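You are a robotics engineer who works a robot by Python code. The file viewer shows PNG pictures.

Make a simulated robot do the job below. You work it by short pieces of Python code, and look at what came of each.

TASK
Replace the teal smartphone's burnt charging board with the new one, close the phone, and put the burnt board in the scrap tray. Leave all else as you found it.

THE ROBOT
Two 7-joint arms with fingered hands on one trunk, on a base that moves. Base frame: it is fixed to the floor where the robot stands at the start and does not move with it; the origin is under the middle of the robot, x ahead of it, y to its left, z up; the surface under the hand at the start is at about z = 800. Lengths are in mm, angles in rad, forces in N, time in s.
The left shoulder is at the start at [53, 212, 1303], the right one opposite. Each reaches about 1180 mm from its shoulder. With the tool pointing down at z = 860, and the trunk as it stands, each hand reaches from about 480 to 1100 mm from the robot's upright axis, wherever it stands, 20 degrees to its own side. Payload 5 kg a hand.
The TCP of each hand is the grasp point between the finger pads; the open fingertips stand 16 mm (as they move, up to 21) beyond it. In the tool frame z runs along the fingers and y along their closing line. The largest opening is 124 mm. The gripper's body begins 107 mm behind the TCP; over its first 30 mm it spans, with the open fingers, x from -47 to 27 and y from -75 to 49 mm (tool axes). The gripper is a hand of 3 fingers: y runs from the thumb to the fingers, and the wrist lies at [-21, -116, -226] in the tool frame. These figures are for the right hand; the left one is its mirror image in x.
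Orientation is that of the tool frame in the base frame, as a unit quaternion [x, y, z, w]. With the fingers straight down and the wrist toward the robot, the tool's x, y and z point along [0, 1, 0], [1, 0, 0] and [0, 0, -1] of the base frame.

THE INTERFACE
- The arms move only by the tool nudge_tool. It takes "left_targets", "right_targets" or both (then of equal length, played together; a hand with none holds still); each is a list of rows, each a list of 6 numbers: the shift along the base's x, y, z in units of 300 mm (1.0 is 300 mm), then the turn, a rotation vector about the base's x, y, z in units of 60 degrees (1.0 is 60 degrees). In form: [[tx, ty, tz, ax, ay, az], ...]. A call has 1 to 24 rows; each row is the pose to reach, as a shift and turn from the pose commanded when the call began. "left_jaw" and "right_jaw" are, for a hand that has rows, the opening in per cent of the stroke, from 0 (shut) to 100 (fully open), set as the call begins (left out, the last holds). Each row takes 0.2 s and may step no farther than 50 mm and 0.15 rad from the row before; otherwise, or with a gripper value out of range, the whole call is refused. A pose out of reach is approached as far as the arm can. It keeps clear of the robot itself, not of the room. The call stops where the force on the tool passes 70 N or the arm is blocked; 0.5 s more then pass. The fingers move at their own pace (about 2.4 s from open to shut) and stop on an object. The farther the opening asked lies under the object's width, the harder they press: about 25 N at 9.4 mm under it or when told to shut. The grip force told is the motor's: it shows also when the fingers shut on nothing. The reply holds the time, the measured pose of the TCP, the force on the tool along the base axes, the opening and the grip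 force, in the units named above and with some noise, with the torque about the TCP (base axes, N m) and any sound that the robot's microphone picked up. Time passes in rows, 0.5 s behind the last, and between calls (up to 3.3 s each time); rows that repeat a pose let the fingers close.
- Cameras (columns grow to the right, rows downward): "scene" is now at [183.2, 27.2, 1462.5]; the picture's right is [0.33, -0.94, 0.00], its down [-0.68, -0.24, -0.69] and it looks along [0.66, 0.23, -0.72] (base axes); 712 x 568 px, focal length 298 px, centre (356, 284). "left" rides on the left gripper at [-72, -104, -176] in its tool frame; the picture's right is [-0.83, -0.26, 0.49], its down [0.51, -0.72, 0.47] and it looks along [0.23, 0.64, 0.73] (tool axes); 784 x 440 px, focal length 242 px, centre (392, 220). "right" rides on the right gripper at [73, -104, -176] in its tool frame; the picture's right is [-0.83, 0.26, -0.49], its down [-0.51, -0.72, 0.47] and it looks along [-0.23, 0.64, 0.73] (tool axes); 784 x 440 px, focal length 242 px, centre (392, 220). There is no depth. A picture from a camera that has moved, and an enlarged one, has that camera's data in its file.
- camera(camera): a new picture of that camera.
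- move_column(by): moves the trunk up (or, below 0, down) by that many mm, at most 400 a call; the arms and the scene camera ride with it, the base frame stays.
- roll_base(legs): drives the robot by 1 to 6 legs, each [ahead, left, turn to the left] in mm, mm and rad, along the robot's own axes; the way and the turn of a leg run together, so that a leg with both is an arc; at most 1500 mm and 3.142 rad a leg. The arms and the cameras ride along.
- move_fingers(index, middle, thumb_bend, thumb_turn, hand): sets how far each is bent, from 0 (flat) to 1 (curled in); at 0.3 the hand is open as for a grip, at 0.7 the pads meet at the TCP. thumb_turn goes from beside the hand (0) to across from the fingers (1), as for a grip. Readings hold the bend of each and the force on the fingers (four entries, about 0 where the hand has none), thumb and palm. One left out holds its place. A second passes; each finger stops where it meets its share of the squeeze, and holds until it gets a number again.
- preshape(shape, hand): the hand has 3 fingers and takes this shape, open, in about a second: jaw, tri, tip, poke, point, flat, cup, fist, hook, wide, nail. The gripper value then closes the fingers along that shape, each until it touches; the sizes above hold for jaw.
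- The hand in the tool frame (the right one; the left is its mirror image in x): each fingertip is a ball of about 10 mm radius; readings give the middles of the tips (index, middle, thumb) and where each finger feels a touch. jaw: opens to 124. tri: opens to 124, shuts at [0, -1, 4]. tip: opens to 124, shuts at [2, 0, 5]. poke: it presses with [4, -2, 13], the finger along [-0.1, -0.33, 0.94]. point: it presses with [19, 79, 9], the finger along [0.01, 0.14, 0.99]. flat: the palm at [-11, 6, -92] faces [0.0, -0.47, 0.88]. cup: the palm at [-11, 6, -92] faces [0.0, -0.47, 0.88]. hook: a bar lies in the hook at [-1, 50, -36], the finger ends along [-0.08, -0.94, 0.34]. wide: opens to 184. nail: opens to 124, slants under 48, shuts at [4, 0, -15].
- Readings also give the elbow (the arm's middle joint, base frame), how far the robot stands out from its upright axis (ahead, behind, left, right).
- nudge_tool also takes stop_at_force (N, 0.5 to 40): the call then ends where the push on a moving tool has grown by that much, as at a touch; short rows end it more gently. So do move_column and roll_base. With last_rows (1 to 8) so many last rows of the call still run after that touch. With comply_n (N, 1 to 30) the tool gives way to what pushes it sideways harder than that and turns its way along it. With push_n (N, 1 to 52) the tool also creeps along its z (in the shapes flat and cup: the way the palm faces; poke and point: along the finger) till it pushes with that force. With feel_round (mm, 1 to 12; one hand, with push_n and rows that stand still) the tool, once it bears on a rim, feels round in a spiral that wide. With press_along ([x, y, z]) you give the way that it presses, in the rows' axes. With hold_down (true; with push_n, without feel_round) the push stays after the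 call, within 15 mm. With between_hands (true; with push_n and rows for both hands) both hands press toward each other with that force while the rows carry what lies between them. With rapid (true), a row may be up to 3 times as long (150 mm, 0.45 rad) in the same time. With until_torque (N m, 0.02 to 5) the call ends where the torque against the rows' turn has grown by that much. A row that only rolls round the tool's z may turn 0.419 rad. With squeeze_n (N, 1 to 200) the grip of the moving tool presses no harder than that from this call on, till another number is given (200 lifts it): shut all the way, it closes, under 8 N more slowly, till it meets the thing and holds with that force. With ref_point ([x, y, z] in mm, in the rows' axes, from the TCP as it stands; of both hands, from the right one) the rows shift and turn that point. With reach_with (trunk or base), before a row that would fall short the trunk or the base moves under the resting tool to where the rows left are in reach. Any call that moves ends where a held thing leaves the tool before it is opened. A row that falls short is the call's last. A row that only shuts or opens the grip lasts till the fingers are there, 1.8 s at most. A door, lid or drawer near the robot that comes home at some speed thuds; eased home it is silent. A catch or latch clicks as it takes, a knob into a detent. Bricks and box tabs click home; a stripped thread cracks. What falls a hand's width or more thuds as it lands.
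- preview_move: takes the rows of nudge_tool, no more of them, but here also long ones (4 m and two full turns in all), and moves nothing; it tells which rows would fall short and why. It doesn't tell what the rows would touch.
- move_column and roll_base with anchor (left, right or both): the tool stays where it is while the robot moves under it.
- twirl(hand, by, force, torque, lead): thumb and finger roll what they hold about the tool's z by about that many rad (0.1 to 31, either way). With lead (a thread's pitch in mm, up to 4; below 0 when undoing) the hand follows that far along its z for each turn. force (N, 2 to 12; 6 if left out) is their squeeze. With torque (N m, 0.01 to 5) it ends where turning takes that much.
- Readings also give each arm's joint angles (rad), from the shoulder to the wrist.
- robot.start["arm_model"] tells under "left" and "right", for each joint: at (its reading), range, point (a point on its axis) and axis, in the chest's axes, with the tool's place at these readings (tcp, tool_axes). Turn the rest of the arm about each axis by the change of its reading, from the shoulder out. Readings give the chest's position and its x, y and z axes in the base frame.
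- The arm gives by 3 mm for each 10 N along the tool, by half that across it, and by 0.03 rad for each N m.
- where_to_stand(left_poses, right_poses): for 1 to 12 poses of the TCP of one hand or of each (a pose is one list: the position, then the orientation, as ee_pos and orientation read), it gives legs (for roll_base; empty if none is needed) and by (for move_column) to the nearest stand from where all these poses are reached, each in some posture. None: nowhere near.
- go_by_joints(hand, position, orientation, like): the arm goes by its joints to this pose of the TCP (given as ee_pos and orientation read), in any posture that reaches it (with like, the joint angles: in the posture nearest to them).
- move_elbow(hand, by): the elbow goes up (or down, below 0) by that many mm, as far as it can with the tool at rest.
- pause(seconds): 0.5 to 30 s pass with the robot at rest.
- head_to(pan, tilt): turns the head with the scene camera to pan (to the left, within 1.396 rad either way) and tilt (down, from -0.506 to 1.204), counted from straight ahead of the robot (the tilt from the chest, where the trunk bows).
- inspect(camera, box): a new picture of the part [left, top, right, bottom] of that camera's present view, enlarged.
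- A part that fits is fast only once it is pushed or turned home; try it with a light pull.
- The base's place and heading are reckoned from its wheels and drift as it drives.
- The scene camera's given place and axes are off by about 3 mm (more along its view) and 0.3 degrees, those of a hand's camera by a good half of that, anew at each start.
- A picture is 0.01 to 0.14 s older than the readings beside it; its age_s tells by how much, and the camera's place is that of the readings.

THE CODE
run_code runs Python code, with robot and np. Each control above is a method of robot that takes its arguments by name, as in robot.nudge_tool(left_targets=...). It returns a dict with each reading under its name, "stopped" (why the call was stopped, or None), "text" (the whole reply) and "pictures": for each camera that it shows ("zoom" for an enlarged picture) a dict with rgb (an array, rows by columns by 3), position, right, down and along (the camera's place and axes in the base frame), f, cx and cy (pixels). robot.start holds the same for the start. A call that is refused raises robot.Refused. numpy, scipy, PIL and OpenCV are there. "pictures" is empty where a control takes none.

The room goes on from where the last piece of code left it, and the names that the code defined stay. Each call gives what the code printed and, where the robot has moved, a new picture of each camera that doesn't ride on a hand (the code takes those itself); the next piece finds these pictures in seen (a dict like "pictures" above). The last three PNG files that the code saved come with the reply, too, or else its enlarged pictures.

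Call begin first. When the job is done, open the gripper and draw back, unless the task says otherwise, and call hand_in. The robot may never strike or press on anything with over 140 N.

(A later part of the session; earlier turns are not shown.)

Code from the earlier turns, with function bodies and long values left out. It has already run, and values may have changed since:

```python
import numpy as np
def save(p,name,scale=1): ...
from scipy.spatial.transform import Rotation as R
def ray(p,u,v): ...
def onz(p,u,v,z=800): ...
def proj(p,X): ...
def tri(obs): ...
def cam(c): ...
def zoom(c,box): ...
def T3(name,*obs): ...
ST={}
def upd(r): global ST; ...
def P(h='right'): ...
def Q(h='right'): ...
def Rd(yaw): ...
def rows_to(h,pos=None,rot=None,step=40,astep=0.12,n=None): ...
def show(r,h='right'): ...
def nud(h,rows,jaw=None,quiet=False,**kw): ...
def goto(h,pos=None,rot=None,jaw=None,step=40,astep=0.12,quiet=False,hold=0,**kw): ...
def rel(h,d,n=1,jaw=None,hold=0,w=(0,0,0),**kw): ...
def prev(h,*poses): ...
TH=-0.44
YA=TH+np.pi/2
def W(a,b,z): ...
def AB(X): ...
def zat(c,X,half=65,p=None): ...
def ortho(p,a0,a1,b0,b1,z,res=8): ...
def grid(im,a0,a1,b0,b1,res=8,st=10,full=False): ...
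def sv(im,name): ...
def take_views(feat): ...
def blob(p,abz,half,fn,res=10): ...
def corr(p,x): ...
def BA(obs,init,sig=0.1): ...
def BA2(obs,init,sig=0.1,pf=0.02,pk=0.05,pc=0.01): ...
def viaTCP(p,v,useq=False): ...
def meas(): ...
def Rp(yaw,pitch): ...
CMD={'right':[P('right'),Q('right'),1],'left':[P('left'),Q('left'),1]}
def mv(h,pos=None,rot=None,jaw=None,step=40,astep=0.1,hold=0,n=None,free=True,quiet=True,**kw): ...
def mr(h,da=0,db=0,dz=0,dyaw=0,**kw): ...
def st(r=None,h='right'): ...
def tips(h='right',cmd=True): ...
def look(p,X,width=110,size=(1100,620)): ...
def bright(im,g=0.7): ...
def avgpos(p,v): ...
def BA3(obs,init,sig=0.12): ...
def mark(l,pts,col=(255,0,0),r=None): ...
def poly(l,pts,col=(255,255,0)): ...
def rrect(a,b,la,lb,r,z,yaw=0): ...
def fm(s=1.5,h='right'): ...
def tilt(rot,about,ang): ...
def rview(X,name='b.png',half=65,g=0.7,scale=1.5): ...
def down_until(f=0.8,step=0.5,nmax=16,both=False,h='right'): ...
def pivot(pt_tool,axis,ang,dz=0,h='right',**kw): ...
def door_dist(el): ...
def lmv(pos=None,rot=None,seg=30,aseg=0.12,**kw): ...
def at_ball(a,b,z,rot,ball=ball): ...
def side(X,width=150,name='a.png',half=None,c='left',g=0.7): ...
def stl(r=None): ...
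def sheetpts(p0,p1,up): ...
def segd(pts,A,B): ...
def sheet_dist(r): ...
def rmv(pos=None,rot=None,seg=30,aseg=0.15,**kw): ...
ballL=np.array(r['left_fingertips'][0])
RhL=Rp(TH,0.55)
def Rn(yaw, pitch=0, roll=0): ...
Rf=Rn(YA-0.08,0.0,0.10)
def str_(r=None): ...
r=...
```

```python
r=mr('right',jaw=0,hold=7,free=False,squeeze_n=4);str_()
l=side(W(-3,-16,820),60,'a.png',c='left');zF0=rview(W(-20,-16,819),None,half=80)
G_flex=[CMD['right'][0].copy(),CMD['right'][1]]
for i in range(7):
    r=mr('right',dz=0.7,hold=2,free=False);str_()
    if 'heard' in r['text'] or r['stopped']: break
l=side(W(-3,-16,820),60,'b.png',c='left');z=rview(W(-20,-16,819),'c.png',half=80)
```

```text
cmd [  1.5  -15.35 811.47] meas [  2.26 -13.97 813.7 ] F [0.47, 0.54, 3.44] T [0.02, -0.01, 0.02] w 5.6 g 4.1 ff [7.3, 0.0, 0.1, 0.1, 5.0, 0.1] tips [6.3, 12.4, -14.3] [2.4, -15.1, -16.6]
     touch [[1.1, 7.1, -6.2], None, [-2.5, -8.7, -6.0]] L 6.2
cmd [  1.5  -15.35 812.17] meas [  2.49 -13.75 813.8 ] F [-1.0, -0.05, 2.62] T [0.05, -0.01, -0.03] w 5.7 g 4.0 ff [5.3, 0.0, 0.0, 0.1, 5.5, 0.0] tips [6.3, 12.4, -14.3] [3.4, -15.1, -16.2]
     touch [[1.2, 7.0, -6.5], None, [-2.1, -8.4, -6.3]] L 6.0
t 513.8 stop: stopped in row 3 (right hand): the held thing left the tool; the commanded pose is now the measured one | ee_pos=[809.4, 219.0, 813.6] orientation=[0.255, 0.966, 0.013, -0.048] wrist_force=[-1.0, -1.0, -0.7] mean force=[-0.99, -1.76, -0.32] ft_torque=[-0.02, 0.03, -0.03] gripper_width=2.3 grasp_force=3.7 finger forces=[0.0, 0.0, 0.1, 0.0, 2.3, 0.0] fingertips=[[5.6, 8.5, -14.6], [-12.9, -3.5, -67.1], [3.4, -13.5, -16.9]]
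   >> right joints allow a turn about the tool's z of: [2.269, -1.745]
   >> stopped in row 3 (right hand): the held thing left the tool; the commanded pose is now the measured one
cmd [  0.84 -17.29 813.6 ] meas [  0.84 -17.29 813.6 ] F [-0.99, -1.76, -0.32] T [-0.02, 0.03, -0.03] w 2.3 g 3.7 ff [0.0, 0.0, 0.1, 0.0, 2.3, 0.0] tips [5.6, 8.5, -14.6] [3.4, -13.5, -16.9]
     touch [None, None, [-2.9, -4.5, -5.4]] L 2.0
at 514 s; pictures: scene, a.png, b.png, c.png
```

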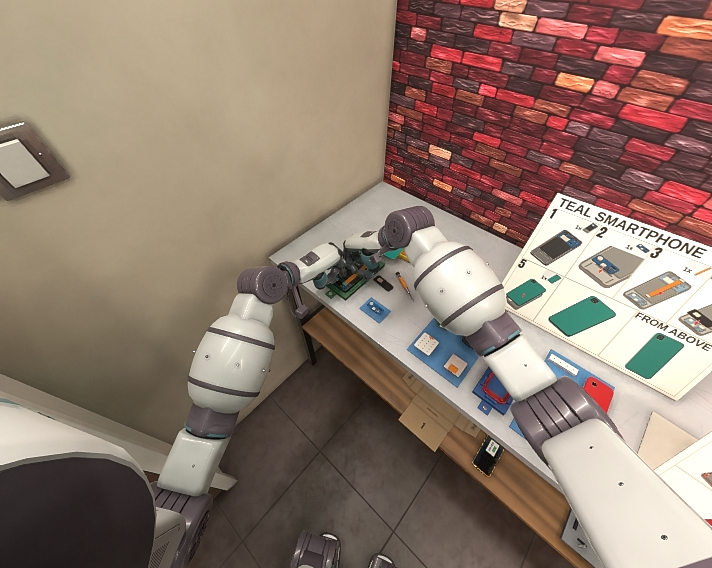

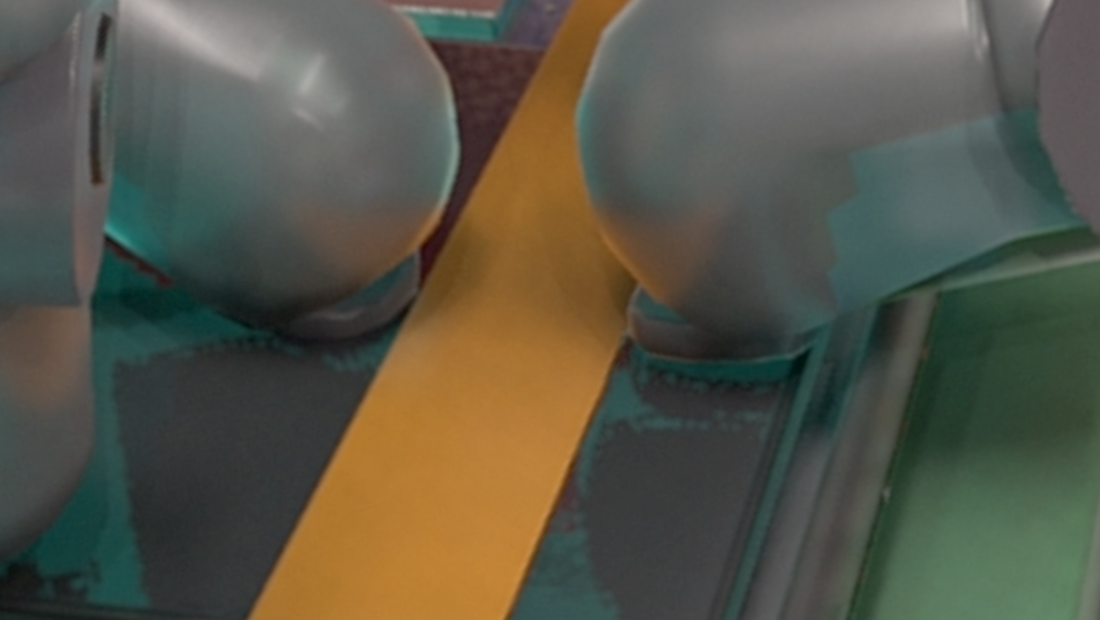

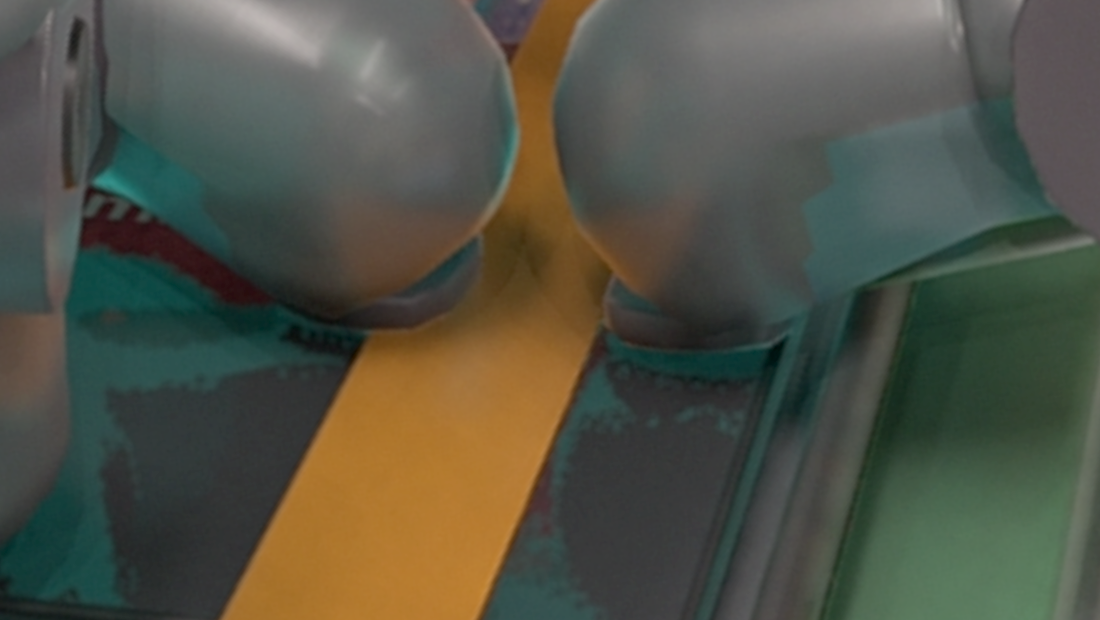

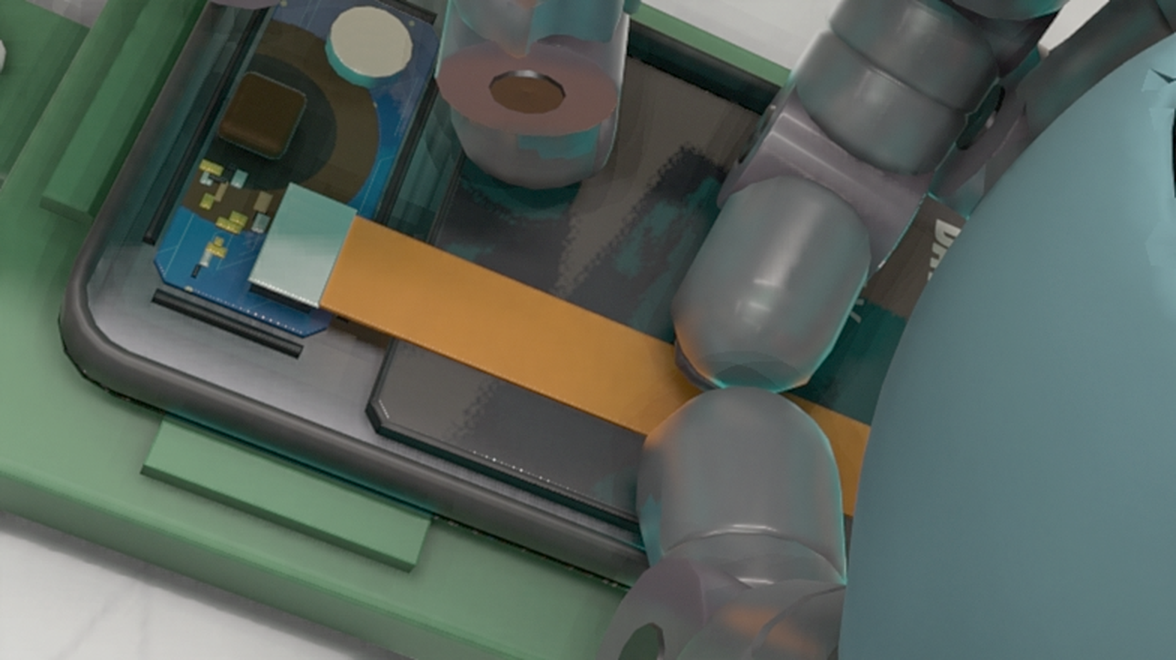

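```python
CMD['left']=[P('left'),Q('left'),0]
r=mr('right',jaw=7,dz=1.5,hold=5,free=False);r=mr('right',dz=5);str_()
Rf=Rn(YA-0.08,0.02,0.2)
r=mv('right',W(1.0,-15.0,822),Rf);r=mv('right',W(1.0,-15.0,817),Rf,hold=1);str_()
for i in range(10):
    r=mr('left',dz=-0.8,hold=1,free=False)
    if r['left_finger forces'][0]>5.5: break
l=side(W(-3,-16,820),60,'a.png',c='left')
```

```text
cmd [  1.49 -16.32 819.4 ] meas [  1.49 -16.32 819.4 ] F [-0.2, 0.1, -0.6] T [0.03, -0.01, 0.0] w 7.8 g 0.0 ff [0.0, 0.1, 0.0, 0.1, 0.0, 0.1] tips [4.6, 14.7, -13.9] [2.7, -15.3, -16.3]
     touch None L 1.6
cmd [  0.9  -15.12 817.27] meas [  0.71 -15.36 817.8 ] F [-0.2, 1.0, 0.3] T [0.02, 0.01, 0.0] w 7.8 g 0.1 ff [0.1, 0.1, 0.0, 0.0, 0.0, 0.0] tips [4.6, 14.7, -13.9] [2.7, -15.3, -16.3]
     touch None L 1.3
at 521 s; pictures: scene, a.png
```

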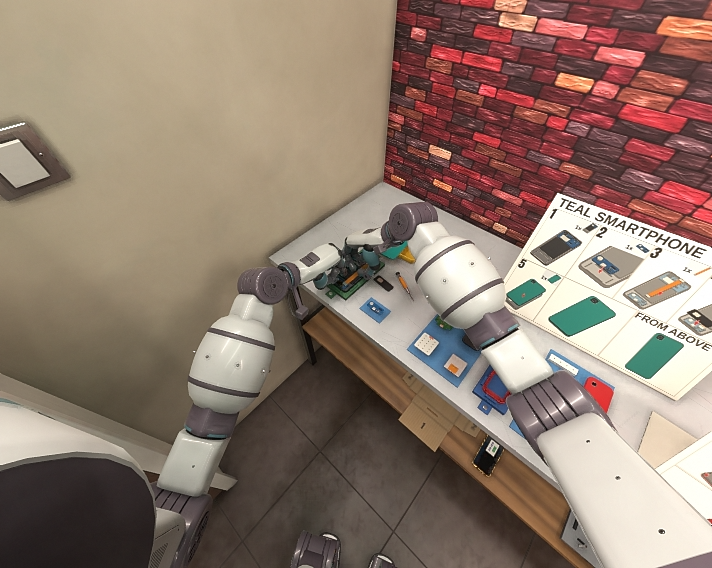

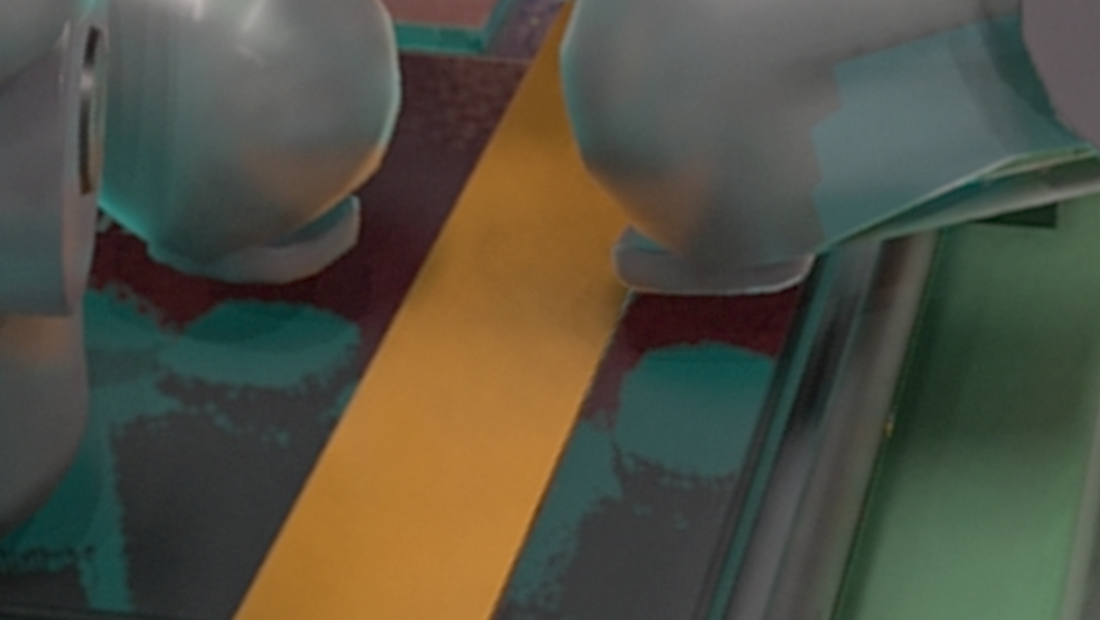

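```python
r=mr('right',db=-0.7,dz=-2.5,hold=1,free=False)
for i in range(14):
    r=mr('right',dz=-0.5,hold=1,free=False);ff=r['right_finger forces']
    if ff[0]+ff[4]>0.3: str_()
    if ff[4]+ff[0]>4: break
l=side(W(-3,-16,820),60,'a.png',c='left')
r=mr('right',jaw=0,hold=7,free=False,squeeze_n=5);str_()
l=side(W(-3,-16,820),60,'b.png',c='left')
```

```text
cmd [  0.9  -15.82 814.27] meas [  0.27 -15.13 813.  ] F [-0.3, -0.4, 0.6] T [0.0, 0.03, 0.04] w 7.9 g 0.0 ff [0.1, 0.1, 0.0, 0.1, 0.8, 0.0] tips [4.6, 14.7, -13.9] [2.7, -15.3, -16.3]
     touch [None, None, [-3.2, -6.7, -6.4]] L 4.6
cmd [  0.9  -15.82 813.77] meas [  0.27 -15.13 813.  ] F [-0.4, 0.0, 1.6] T [-0.03, -0.02, 0.0] w 7.9 g 0.0 ff [0.1, 0.0, 0.0, 0.0, 0.8, 0.0] tips [4.6, 14.7, -13.9] [2.7, -15.3, -16.3]
     touch [None, None, [-3.2, -7.4, -6.7]] L 4.5
cmd [  0.9  -15.82 813.27] meas [  0.13 -15.3  812.8 ] F [-0.4, -1.0, 1.4] T [0.02, 0.0, -0.03] w 8.1 g 0.0 ff [0.9, 0.0, 0.0, 0.1, 0.8, 0.0] tips [4.6, 14.7, -13.9] [2.7, -15.3, -16.3]
     touch [[3.5, 14.8, -5.3], None, [-3.0, -7.2, -6.2]] L 4.6
cmd [  0.9  -15.82 812.77] meas [  0.03 -15.57 812.6 ] F [0.4, -0.2, 1.4] T [0.0, 0.01, 0.01] w 9.1 g 0.0 ff [0.9, 0.1, 0.0, 0.1, 0.7, 0.0] tips [6.1, 15.3, -14.4] [3.3, -15.0, -16.7]
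     touch [[4.2, 14.9, -4.6], None, [-1.6, -7.9, -5.7]] L 4.6
cmd [  0.9  -15.82 812.27] meas [ -0.43 -16.23 812.7 ] F [0.3, -0.8, 1.6] T [-0.01, -0.02, -0.04] w 9.1 g 0.1 ff [0.9, 0.0, 0.1, 0.1, 0.8, 0.1] tips [6.1, 15.3, -14.4] [3.3, -15.0, -16.7]
     touch [[4.2, 15.1, -4.9], None, [-1.9, -6.8, -6.0]] L 4.6
cmd [  0.9  -15.82 811.77] meas [ -0.29 -16.05 812.5 ] F [-0.9, -0.6, 4.3] T [-0.03, 0.03, 0.02] w 9.3 g 0.0 ff [1.3, 0.0, 0.0, 0.1, 3.3, 0.1] tips [6.1, 15.3, -14.4] [3.3, -15.0, -16.7]
     touch [[3.9, 15.5, -6.0], None, [-1.8, -7.0, -6.4]] L 4.4
cmd [  0.9  -15.82 811.77] meas [  0.75 -15.45 812.2 ] F [-0.28, 0.33, 3.97] T [-0.03, 0.01, -0.02] w 5.5 g 5.3 ff [6.0, 0.1, 0.0, 0.0, 6.4, 0.1] tips [6.4, 11.0, -14.0] [3.3, -15.0, -16.7]
     touch [[0.9, 6.1, -6.1], None, [-1.9, -7.4, -5.8]] L 4.2
at 526 s; pictures: scene, a.png, b.png
```

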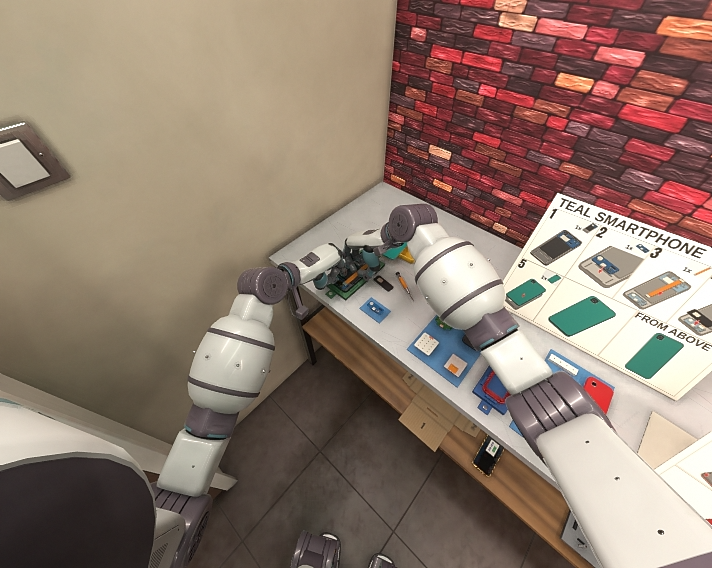

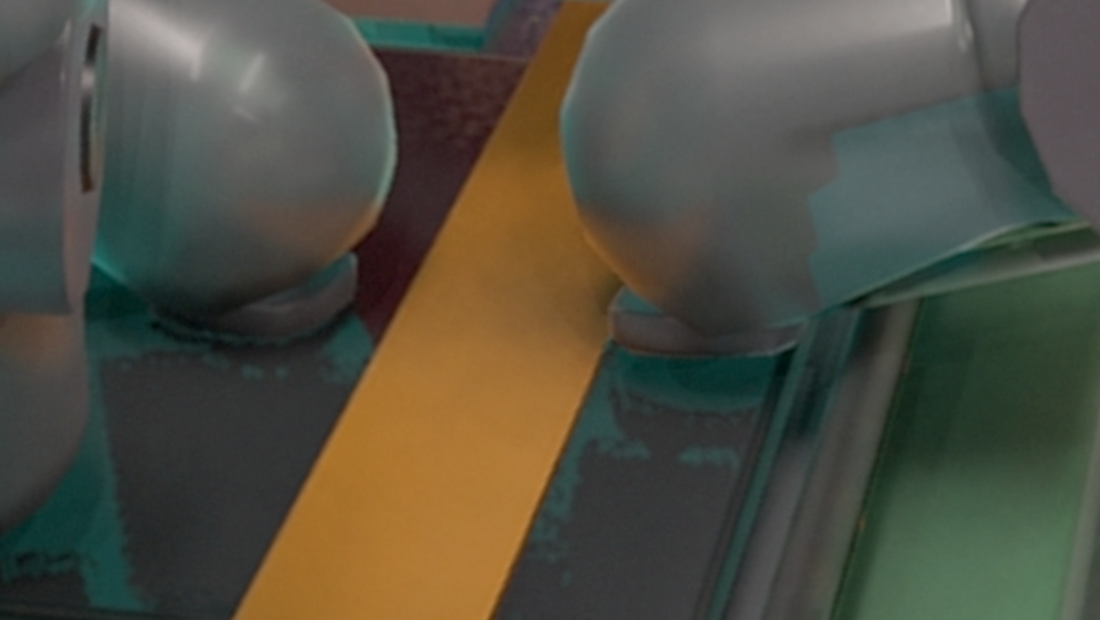

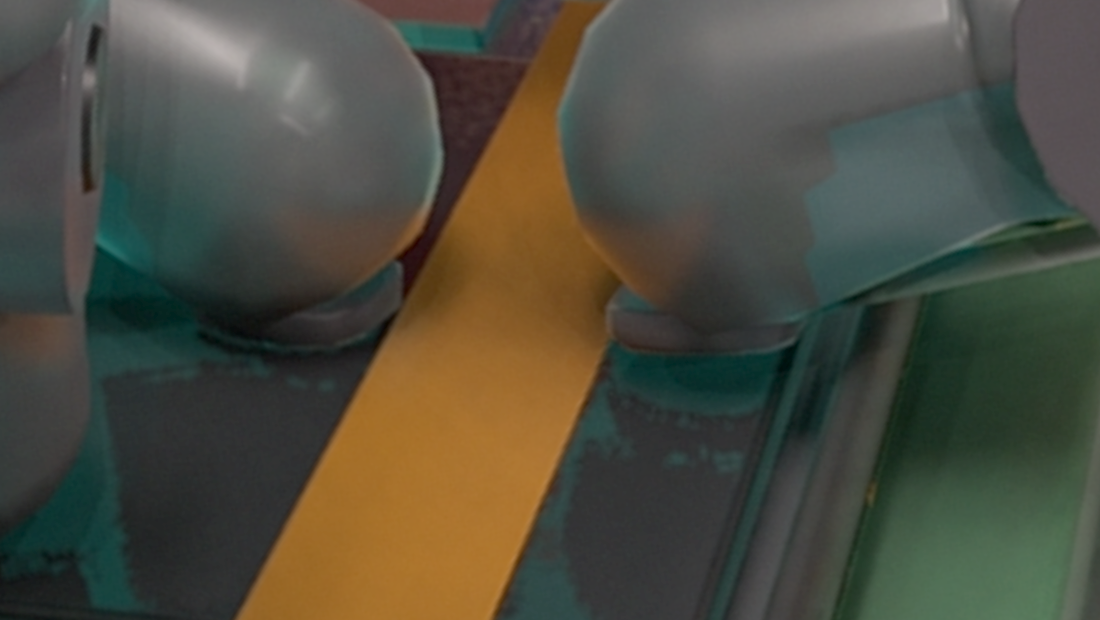

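```python
G_flex=[CMD['right'][0].copy(),CMD['right'][1]];zF0=rview(W(-20,-16,819),None,half=80)
def pull(h,n=7,dz=0.6):
    o='left' if h=='right' else 'right'
    for i in range(n):
        r=mr(h,dz=dz,hold=2,free=False);(str_ if h=='right' else stl)()
        if r['stopped']: CMD[o]=[P(o),Q(o),0]
        if 'heard' in r['text'] or r['stopped']: break
    return r
r=pull('right',8,0.6)
l=side(W(-3,-16,820),60,'b.png',c='left');z=rview(W(-20,-16,819),'c.png',half=80)
```

```text
cmd [  0.9  -15.82 812.37] meas [  0.66 -15.49 812.3 ] F [0.77, 0.52, 2.19] T [0.01, 0.01, 0.0] w 5.5 g 5.0 ff [5.9, 0.0, 0.1, 0.1, 5.1, 0.1] tips [6.2, 12.5, -13.9] [3.3, -15.0, -16.7]
     touch [[1.5, 6.8, -6.5], None, [-2.1, -6.5, -5.9]] L 4.4
cmd [  0.9  -15.82 812.97] meas [  0.66 -15.49 812.3 ] F [0.69, 0.58, 1.93] T [-0.03, -0.03, -0.03] w 5.5 g 4.9 ff [5.9, 0.0, 0.0, 0.1, 5.1, 0.1] tips [6.2, 12.5, -13.9] [3.3, -15.0, -16.7]
     touch [[0.9, 6.0, -6.1], None, [-1.8, -6.7, -6.1]] L 4.4
cmd [  0.9  -15.82 813.57] meas [  0.78 -15.99 812.5 ] F [0.69, 1.75, 0.16] T [-0.02, 0.0, 0.0] w 5.4 g 5.5 ff [5.4, 0.0, 0.1, 0.1, 3.3, 0.0] tips [6.2, 12.5, -13.9] [3.3, -15.0, -16.7]
     touch [[1.0, 5.4, -6.2], None, [-2.0, -7.5, -6.0]] L 4.5
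cmd [  0.9  -15.82 814.17] meas [  0.26 -15.35 813.1 ] F [0.05, 1.12, -0.2] T [-0.04, -0.01, -0.04] w 4.7 g 2.8 ff [3.6, 0.1, 0.1, 0.1, 3.2, 0.0] tips [6.2, 12.5, -13.9] [2.8, -15.1, -15.8]
     touch [[-0.1, 4.4, -5.9], None, [-2.6, -7.0, -6.8]] L 4.4
cmd [  0.9  -15.82 814.77] meas [  0.13 -15.3  813.3 ] F [0.52, 0.97, -0.7] T [-0.02, 0.03, -0.03] w 4.6 g 3.1 ff [3.1, 0.1, 0.1, 0.0, 2.4, 0.0] tips [6.2, 12.5, -13.9] [2.8, -15.1, -15.8]
     touch [[-0.2, 5.3, -5.3], None, [-1.3, -7.5, -5.7]] L 4.6
cmd [  0.9  -15.82 815.37] meas [  0.13 -15.3  813.3 ] F [0.13, 0.95, -0.16] T [0.0, -0.01, -0.01] w 4.6 g 3.5 ff [3.0, 0.0, 0.1, 0.0, 2.8, 0.1] tips [6.2, 12.5, -13.9] [2.8, -15.1, -15.8]
     touch [[-0.6, 5.3, -5.6], None, [-1.9, -6.9, -5.6]] L 4.8
t 531.5 stop: stopped in row 3 (right hand): the held thing left the tool; the commanded pose is now the measured one | ee_pos=[809.3, 220.6, 815.5] orientation=[0.258, 0.961, 0.015, -0.1] wrist_force=[-0.6, -0.7, 0.3] mean force=[0.33, 0.42, 0.22] ft_torque=[0.01, 0.0, 0.0] gripper_width=0.8 grasp_force=3.9 finger forces=[0.0, 0.1, 0.0, 0.0, 0.0, 0.1] fingertips=[[5.5, 8.1, -15.5], [-13.7, -3.5, -64.5], [2.8, -12.3, -16.6]]
   >> right joints allow a turn about the tool's z of: [2.094, -1.571]
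   >> stopped in row 3 (right hand): the held thing left the tool; the commanded pose is now the measured one
cmd [  0.07 -15.88 815.5 ] meas [  0.07 -15.88 815.5 ] F [0.33, 0.42, 0.22] T [0.01, 0.0, 0.0] w 0.8 g 3.9 ff [0.0, 0.1, 0.0, 0.0, 0.0, 0.1] tips [5.5, 8.1, -15.5] [2.8, -12.3, -16.6]
     touch None L 2.0
at 532 s; pictures: scene, b.png, c.png
```

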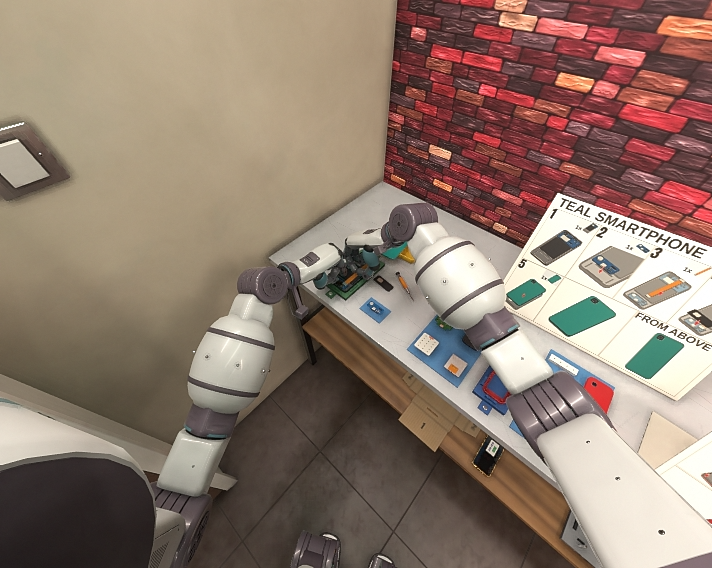

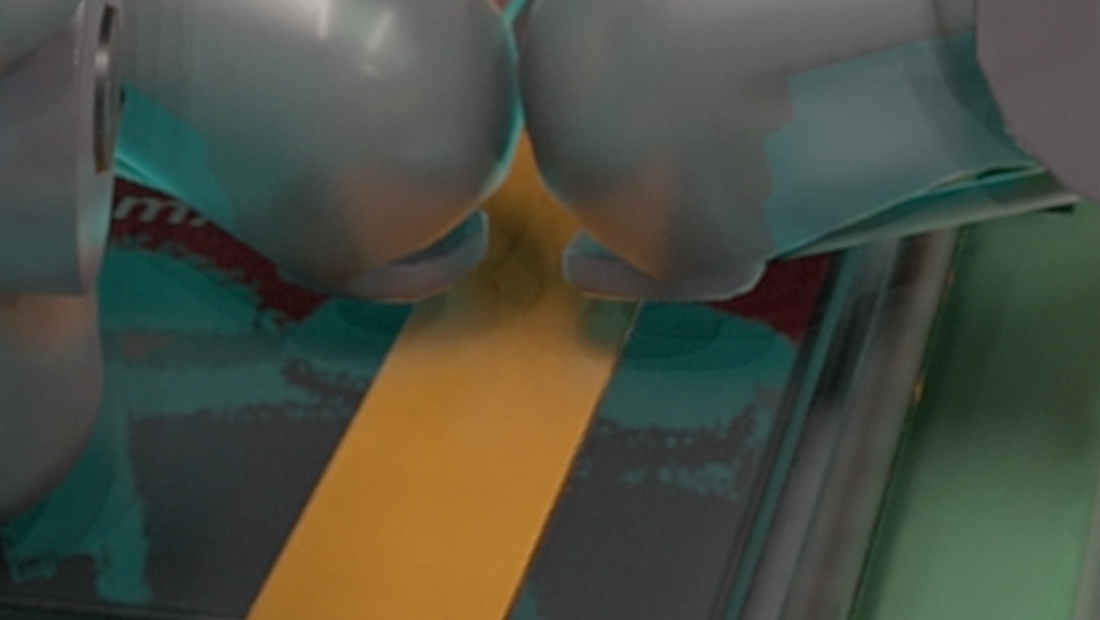

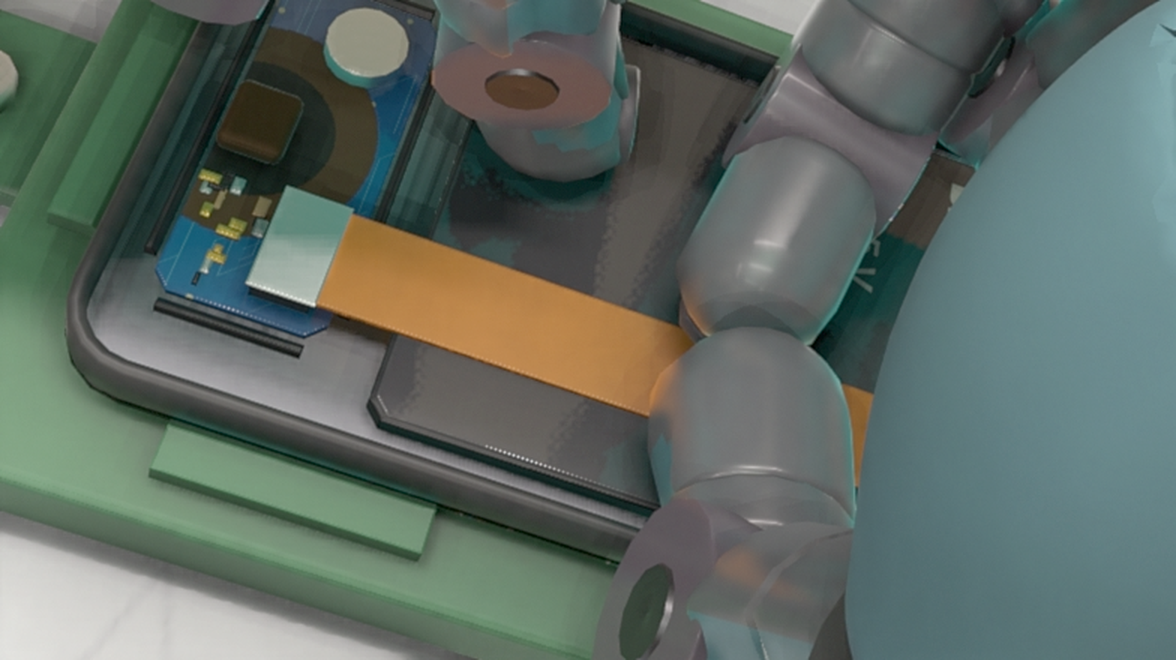

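```python
r=mr('right',jaw=8,dz=12,n=3,hold=2);str_()
Rf=Rn(YA-0.08,0.0,0.08)
r=mv('right',W(51.5,-15.7,830),Rf,step=15);r=mv('right',W(51.5,-15.7,824),Rf);r=mv('right',W(51.5,-15.7,818),Rf,hold=1,jaw=7);str_()
r=mr('left',dz=10,n=3);r=lmv(at_ball(-3,10,838,RhL,ballL),RhL);r=lmv(at_ball(-3,10,832,RhL,ballL),RhL)
for i in range(20):
    r=mr('left',dz=-1.0,hold=1,free=False);ff=r['left_finger forces']
    if ff[0]>6 or r['stopped']: break
stl()
l=side(W(47,-16,820),60,'a.png',c='left');z=rview(W(40,-16,819))
```

```text
cmd [ -0.32 -15.52 827.9 ] meas [ -0.32 -15.52 827.9 ] F [-0.1, 0.18, 0.42] T [0.01, -0.02, -0.01] w 8.9 g 0.1 ff [0.0, 0.0, 0.0, 0.0, 0.0, 0.0] tips [4.3, 15.3, -13.8] [2.5, -16.2, -15.8]
     touch None L 2.0
cmd [ 51.35 -15.73 818.25] meas [ 50.89 -15.83 819.  ] F [-0.3, 0.5, 0.7] T [0.01, 0.03, -0.01] w 8.7 g 0.0 ff [0.0, 0.2, 0.1, 0.0, 0.0, 0.0] tips [4.3, 15.3, -13.8] [2.5, -14.5, -16.5]
     touch None L 1.9
elbow [-600.33 -151.32  837.5 ] 212
elbow [-603.07 -152.06  838.3 ] 212
cmd [ -5.47  15.39 825.4 ] meas [ -5.77  15.08 828.8 ] F [-0.7, 0.5, 6.3] T [-0.05, -0.03, 0.03] w 0.0 g 0.1 ff [6.2, 0.1, 0.0, 0.0, 0.0, 0.0] tips [-4.3, 1.9, 4.1] [-7.9, -4.2, -49.7]
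     touch [[-5.1, -1.4, 11.3], None, None] R 0.1
at 545 s; pictures: scene, a.png, b.png
```

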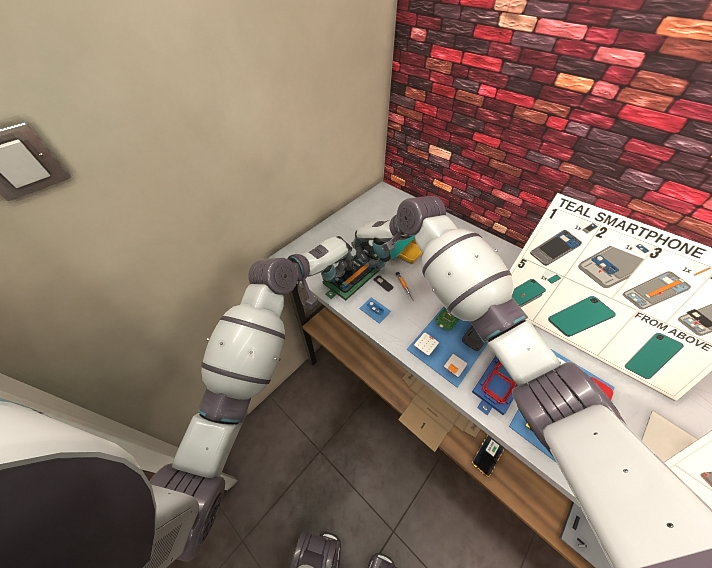

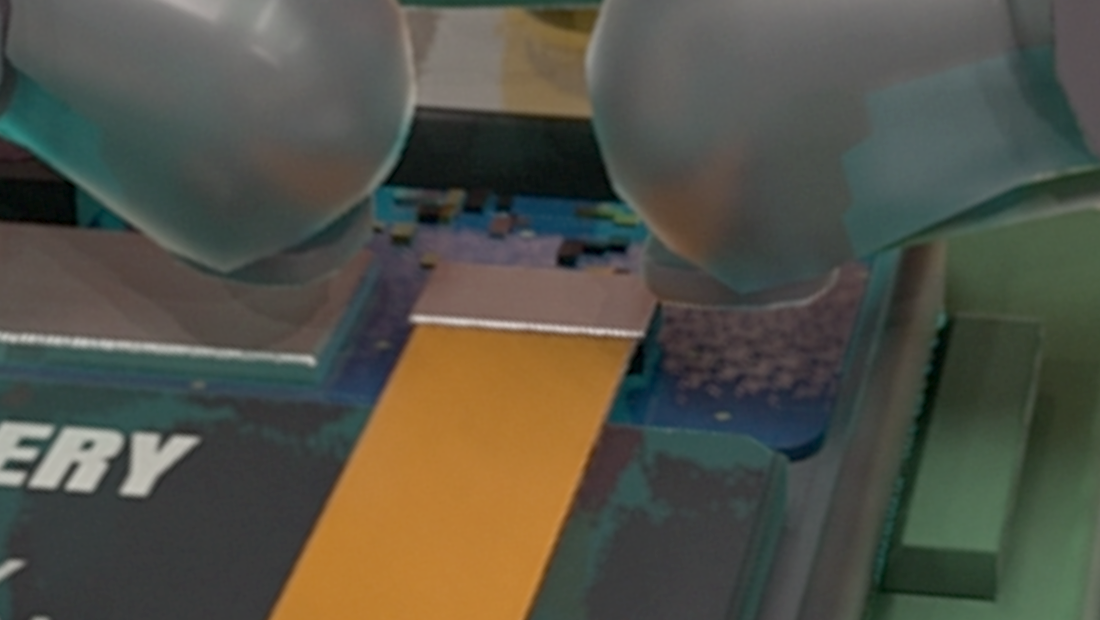

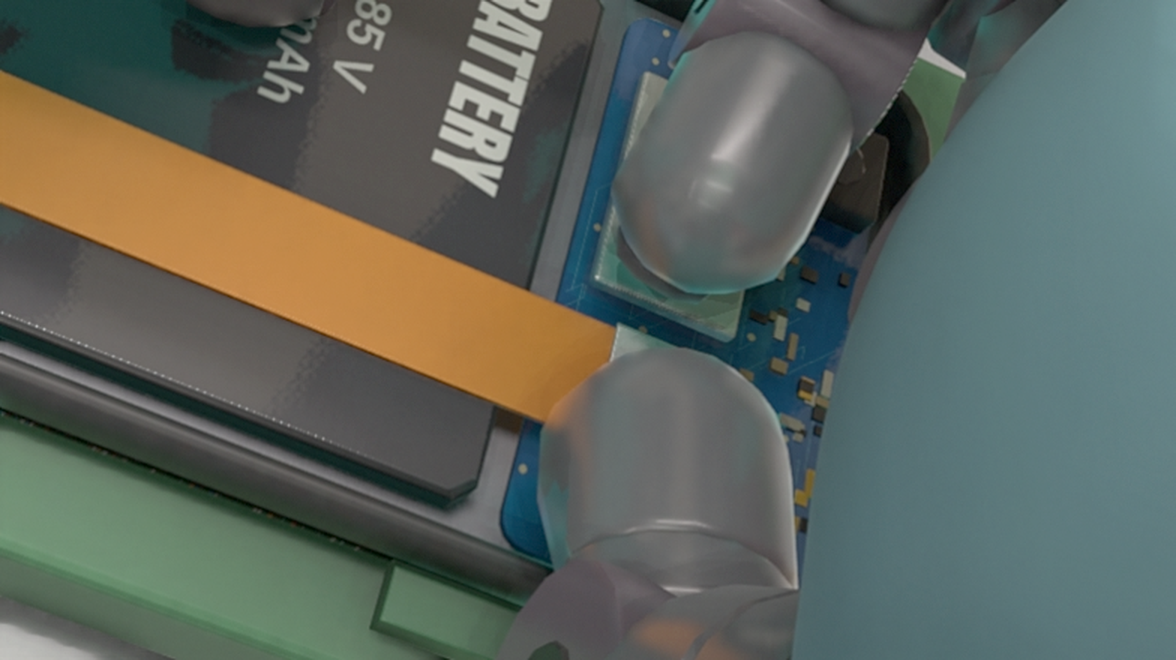

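```python
o1=grid(bright(ortho(z,30,65,-35,10,818.7,12)),30,65,-35,10,12,5);o2=grid(bright(ortho(z,30,65,-35,10,823.6,12)),30,65,-35,10,12,5)
sv(np.hstack([o1,o2]),'a.png');print([AB(t) for t in tips()])
r=mr('right',dz=-3,db=-0.6,hold=1,free=False);str_()
l=side(W(47,-16,820),60,'b.png',c='left')
```

```text
[array([ 49.4 ,  -0.23, 832.36]), array([ 49.01, -30.1 , 834.89])]
cmd [ 51.35 -16.33 815.25] meas [ 51.49 -16.87 814.4 ] F [-0.9, 0.1, -0.7] T [-0.03, -0.02, -0.01] w 8.7 g 0.1 ff [0.1, 0.1, 0.0, 0.0, 0.1, 0.0] tips [4.3, 15.3, -13.8] [2.5, -14.5, -16.5]
     touch None L 6.2
at 546 s; pictures: scene, a.png, b.png
```

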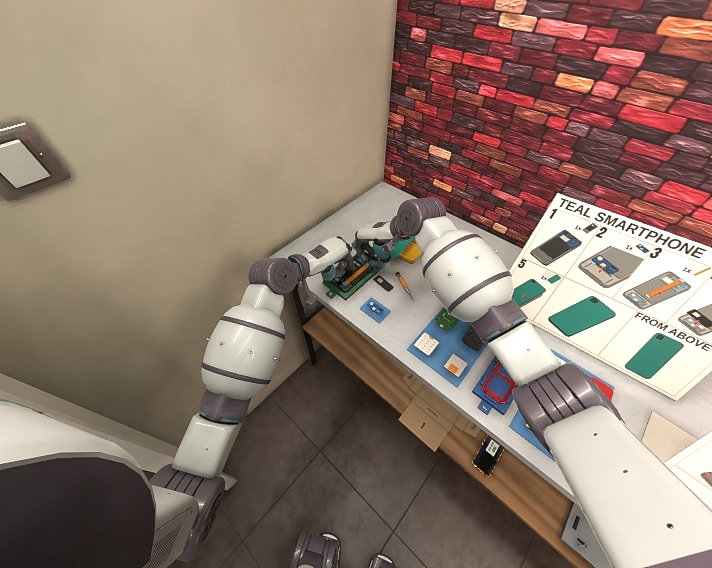

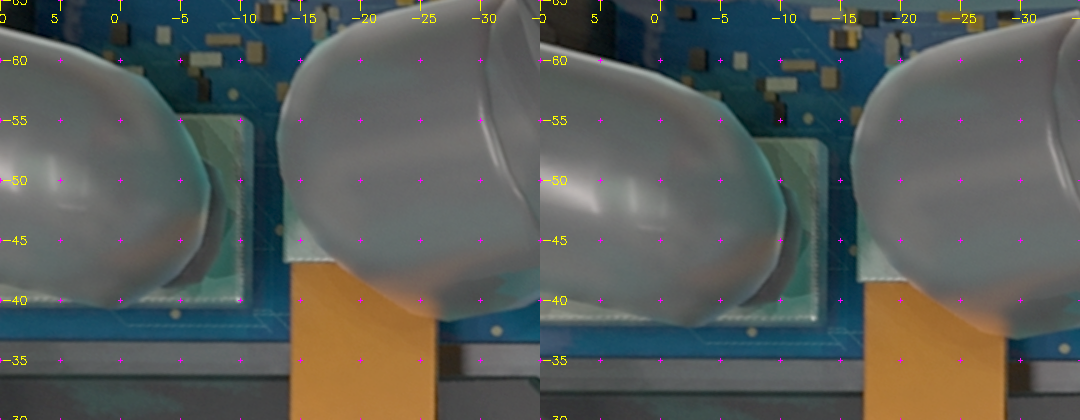

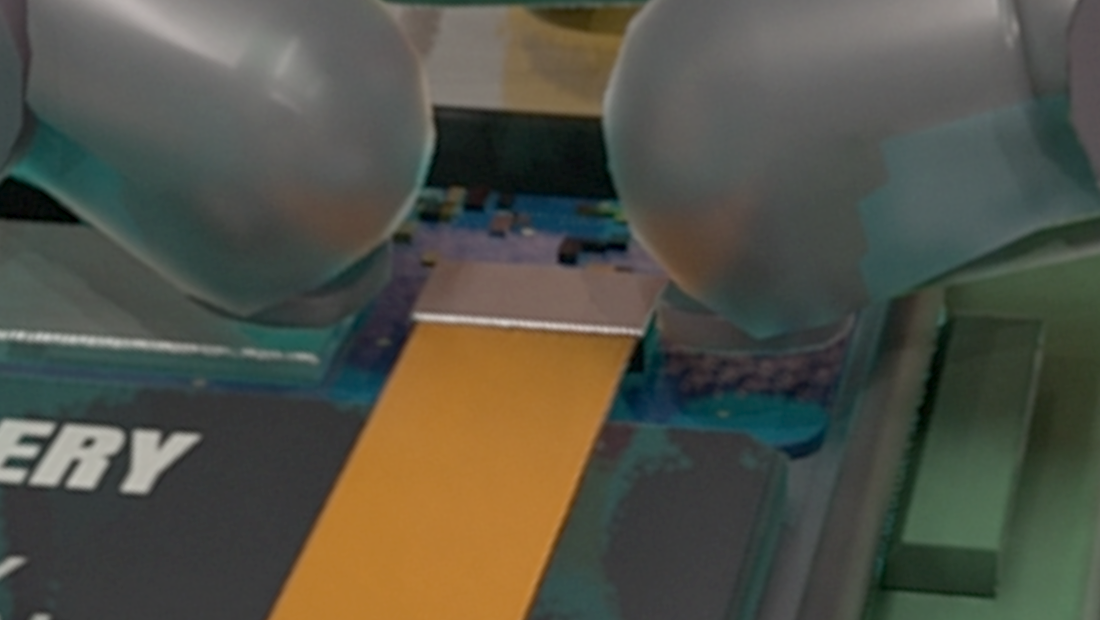

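```python
for i in range(14):
    r=mr('right',dz=-0.5,hold=1,free=False);ff=r['right_finger forces']
    if ff[0]+ff[4]>0.3: str_()
    if ff[4]+ff[0]>3: break
l=side(W(47,-16,820),60,'a.png',c='left')
r=mr('right',jaw=0,hold=7,free=False,squeeze_n=8);str_()
l=side(W(47,-16,820),60,'b.png',c='left')
```

```text
cmd [ 51.35 -16.33 813.25] meas [ 51.79 -17.51 813.7 ] F [0.4, 1.2, 0.3] T [-0.02, 0.05, -0.04] w 8.8 g 0.0 ff [0.0, 0.1, 0.0, 0.0, 0.7, 0.0] tips [4.3, 15.3, -13.8] [2.5, -14.5, -16.5]
     touch [None, None, [2.5, -19.0, -6.9]] L 6.3
cmd [ 51.35 -16.33 812.75] meas [ 51.88 -17.47 813.5 ] F [-0.5, -0.2, 0.8] T [-0.01, 0.01, 0.04] w 9.4 g 0.0 ff [0.1, 0.0, 0.0, 0.1, 0.7, 0.0] tips [4.3, 15.3, -13.8] [2.9, -15.5, -17.1]
     touch [None, None, [2.5, -19.1, -6.7]] L 6.3
cmd [ 51.35 -16.33 812.25] meas [ 50.89 -16.06 813.6 ] F [0.1, 0.2, 2.8] T [-0.04, 0.02, 0.01] w 9.2 g 0.0 ff [0.2, 0.1, 0.0, 0.1, 2.6, 0.1] tips [4.3, 15.3, -13.8] [2.9, -15.5, -17.1]
     touch [None, None, [0.8, -19.9, -6.9]] L 5.8
cmd [ 51.35 -16.33 811.75] meas [ 51.16 -15.7  813.6 ] F [0.0, -0.7, 3.6] T [-0.03, 0.06, 0.03] w 9.3 g 0.0 ff [0.2, 0.0, 0.0, 0.0, 3.5, 0.0] tips [4.3, 15.3, -13.8] [2.9, -15.5, -17.1]
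     touch [None, None, [1.1, -18.8, -7.1]] L 6.0
cmd [ 51.35 -16.33 811.75] meas [ 51.08 -15.52 813.7 ] F [-0.34, -0.02, 3.34] T [-0.08, 0.0, 0.01] w 5.6 g 7.6 ff [8.2, 0.0, 0.0, 0.0, 10.4, 0.0] tips [6.2, 12.3, -13.3] [2.9, -15.5, -17.1]
     touch [[0.2, 4.9, -6.3], None, [-0.7, -11.3, -6.8]] L 5.7
at 552 s; pictures: scene, a.png, b.png
```

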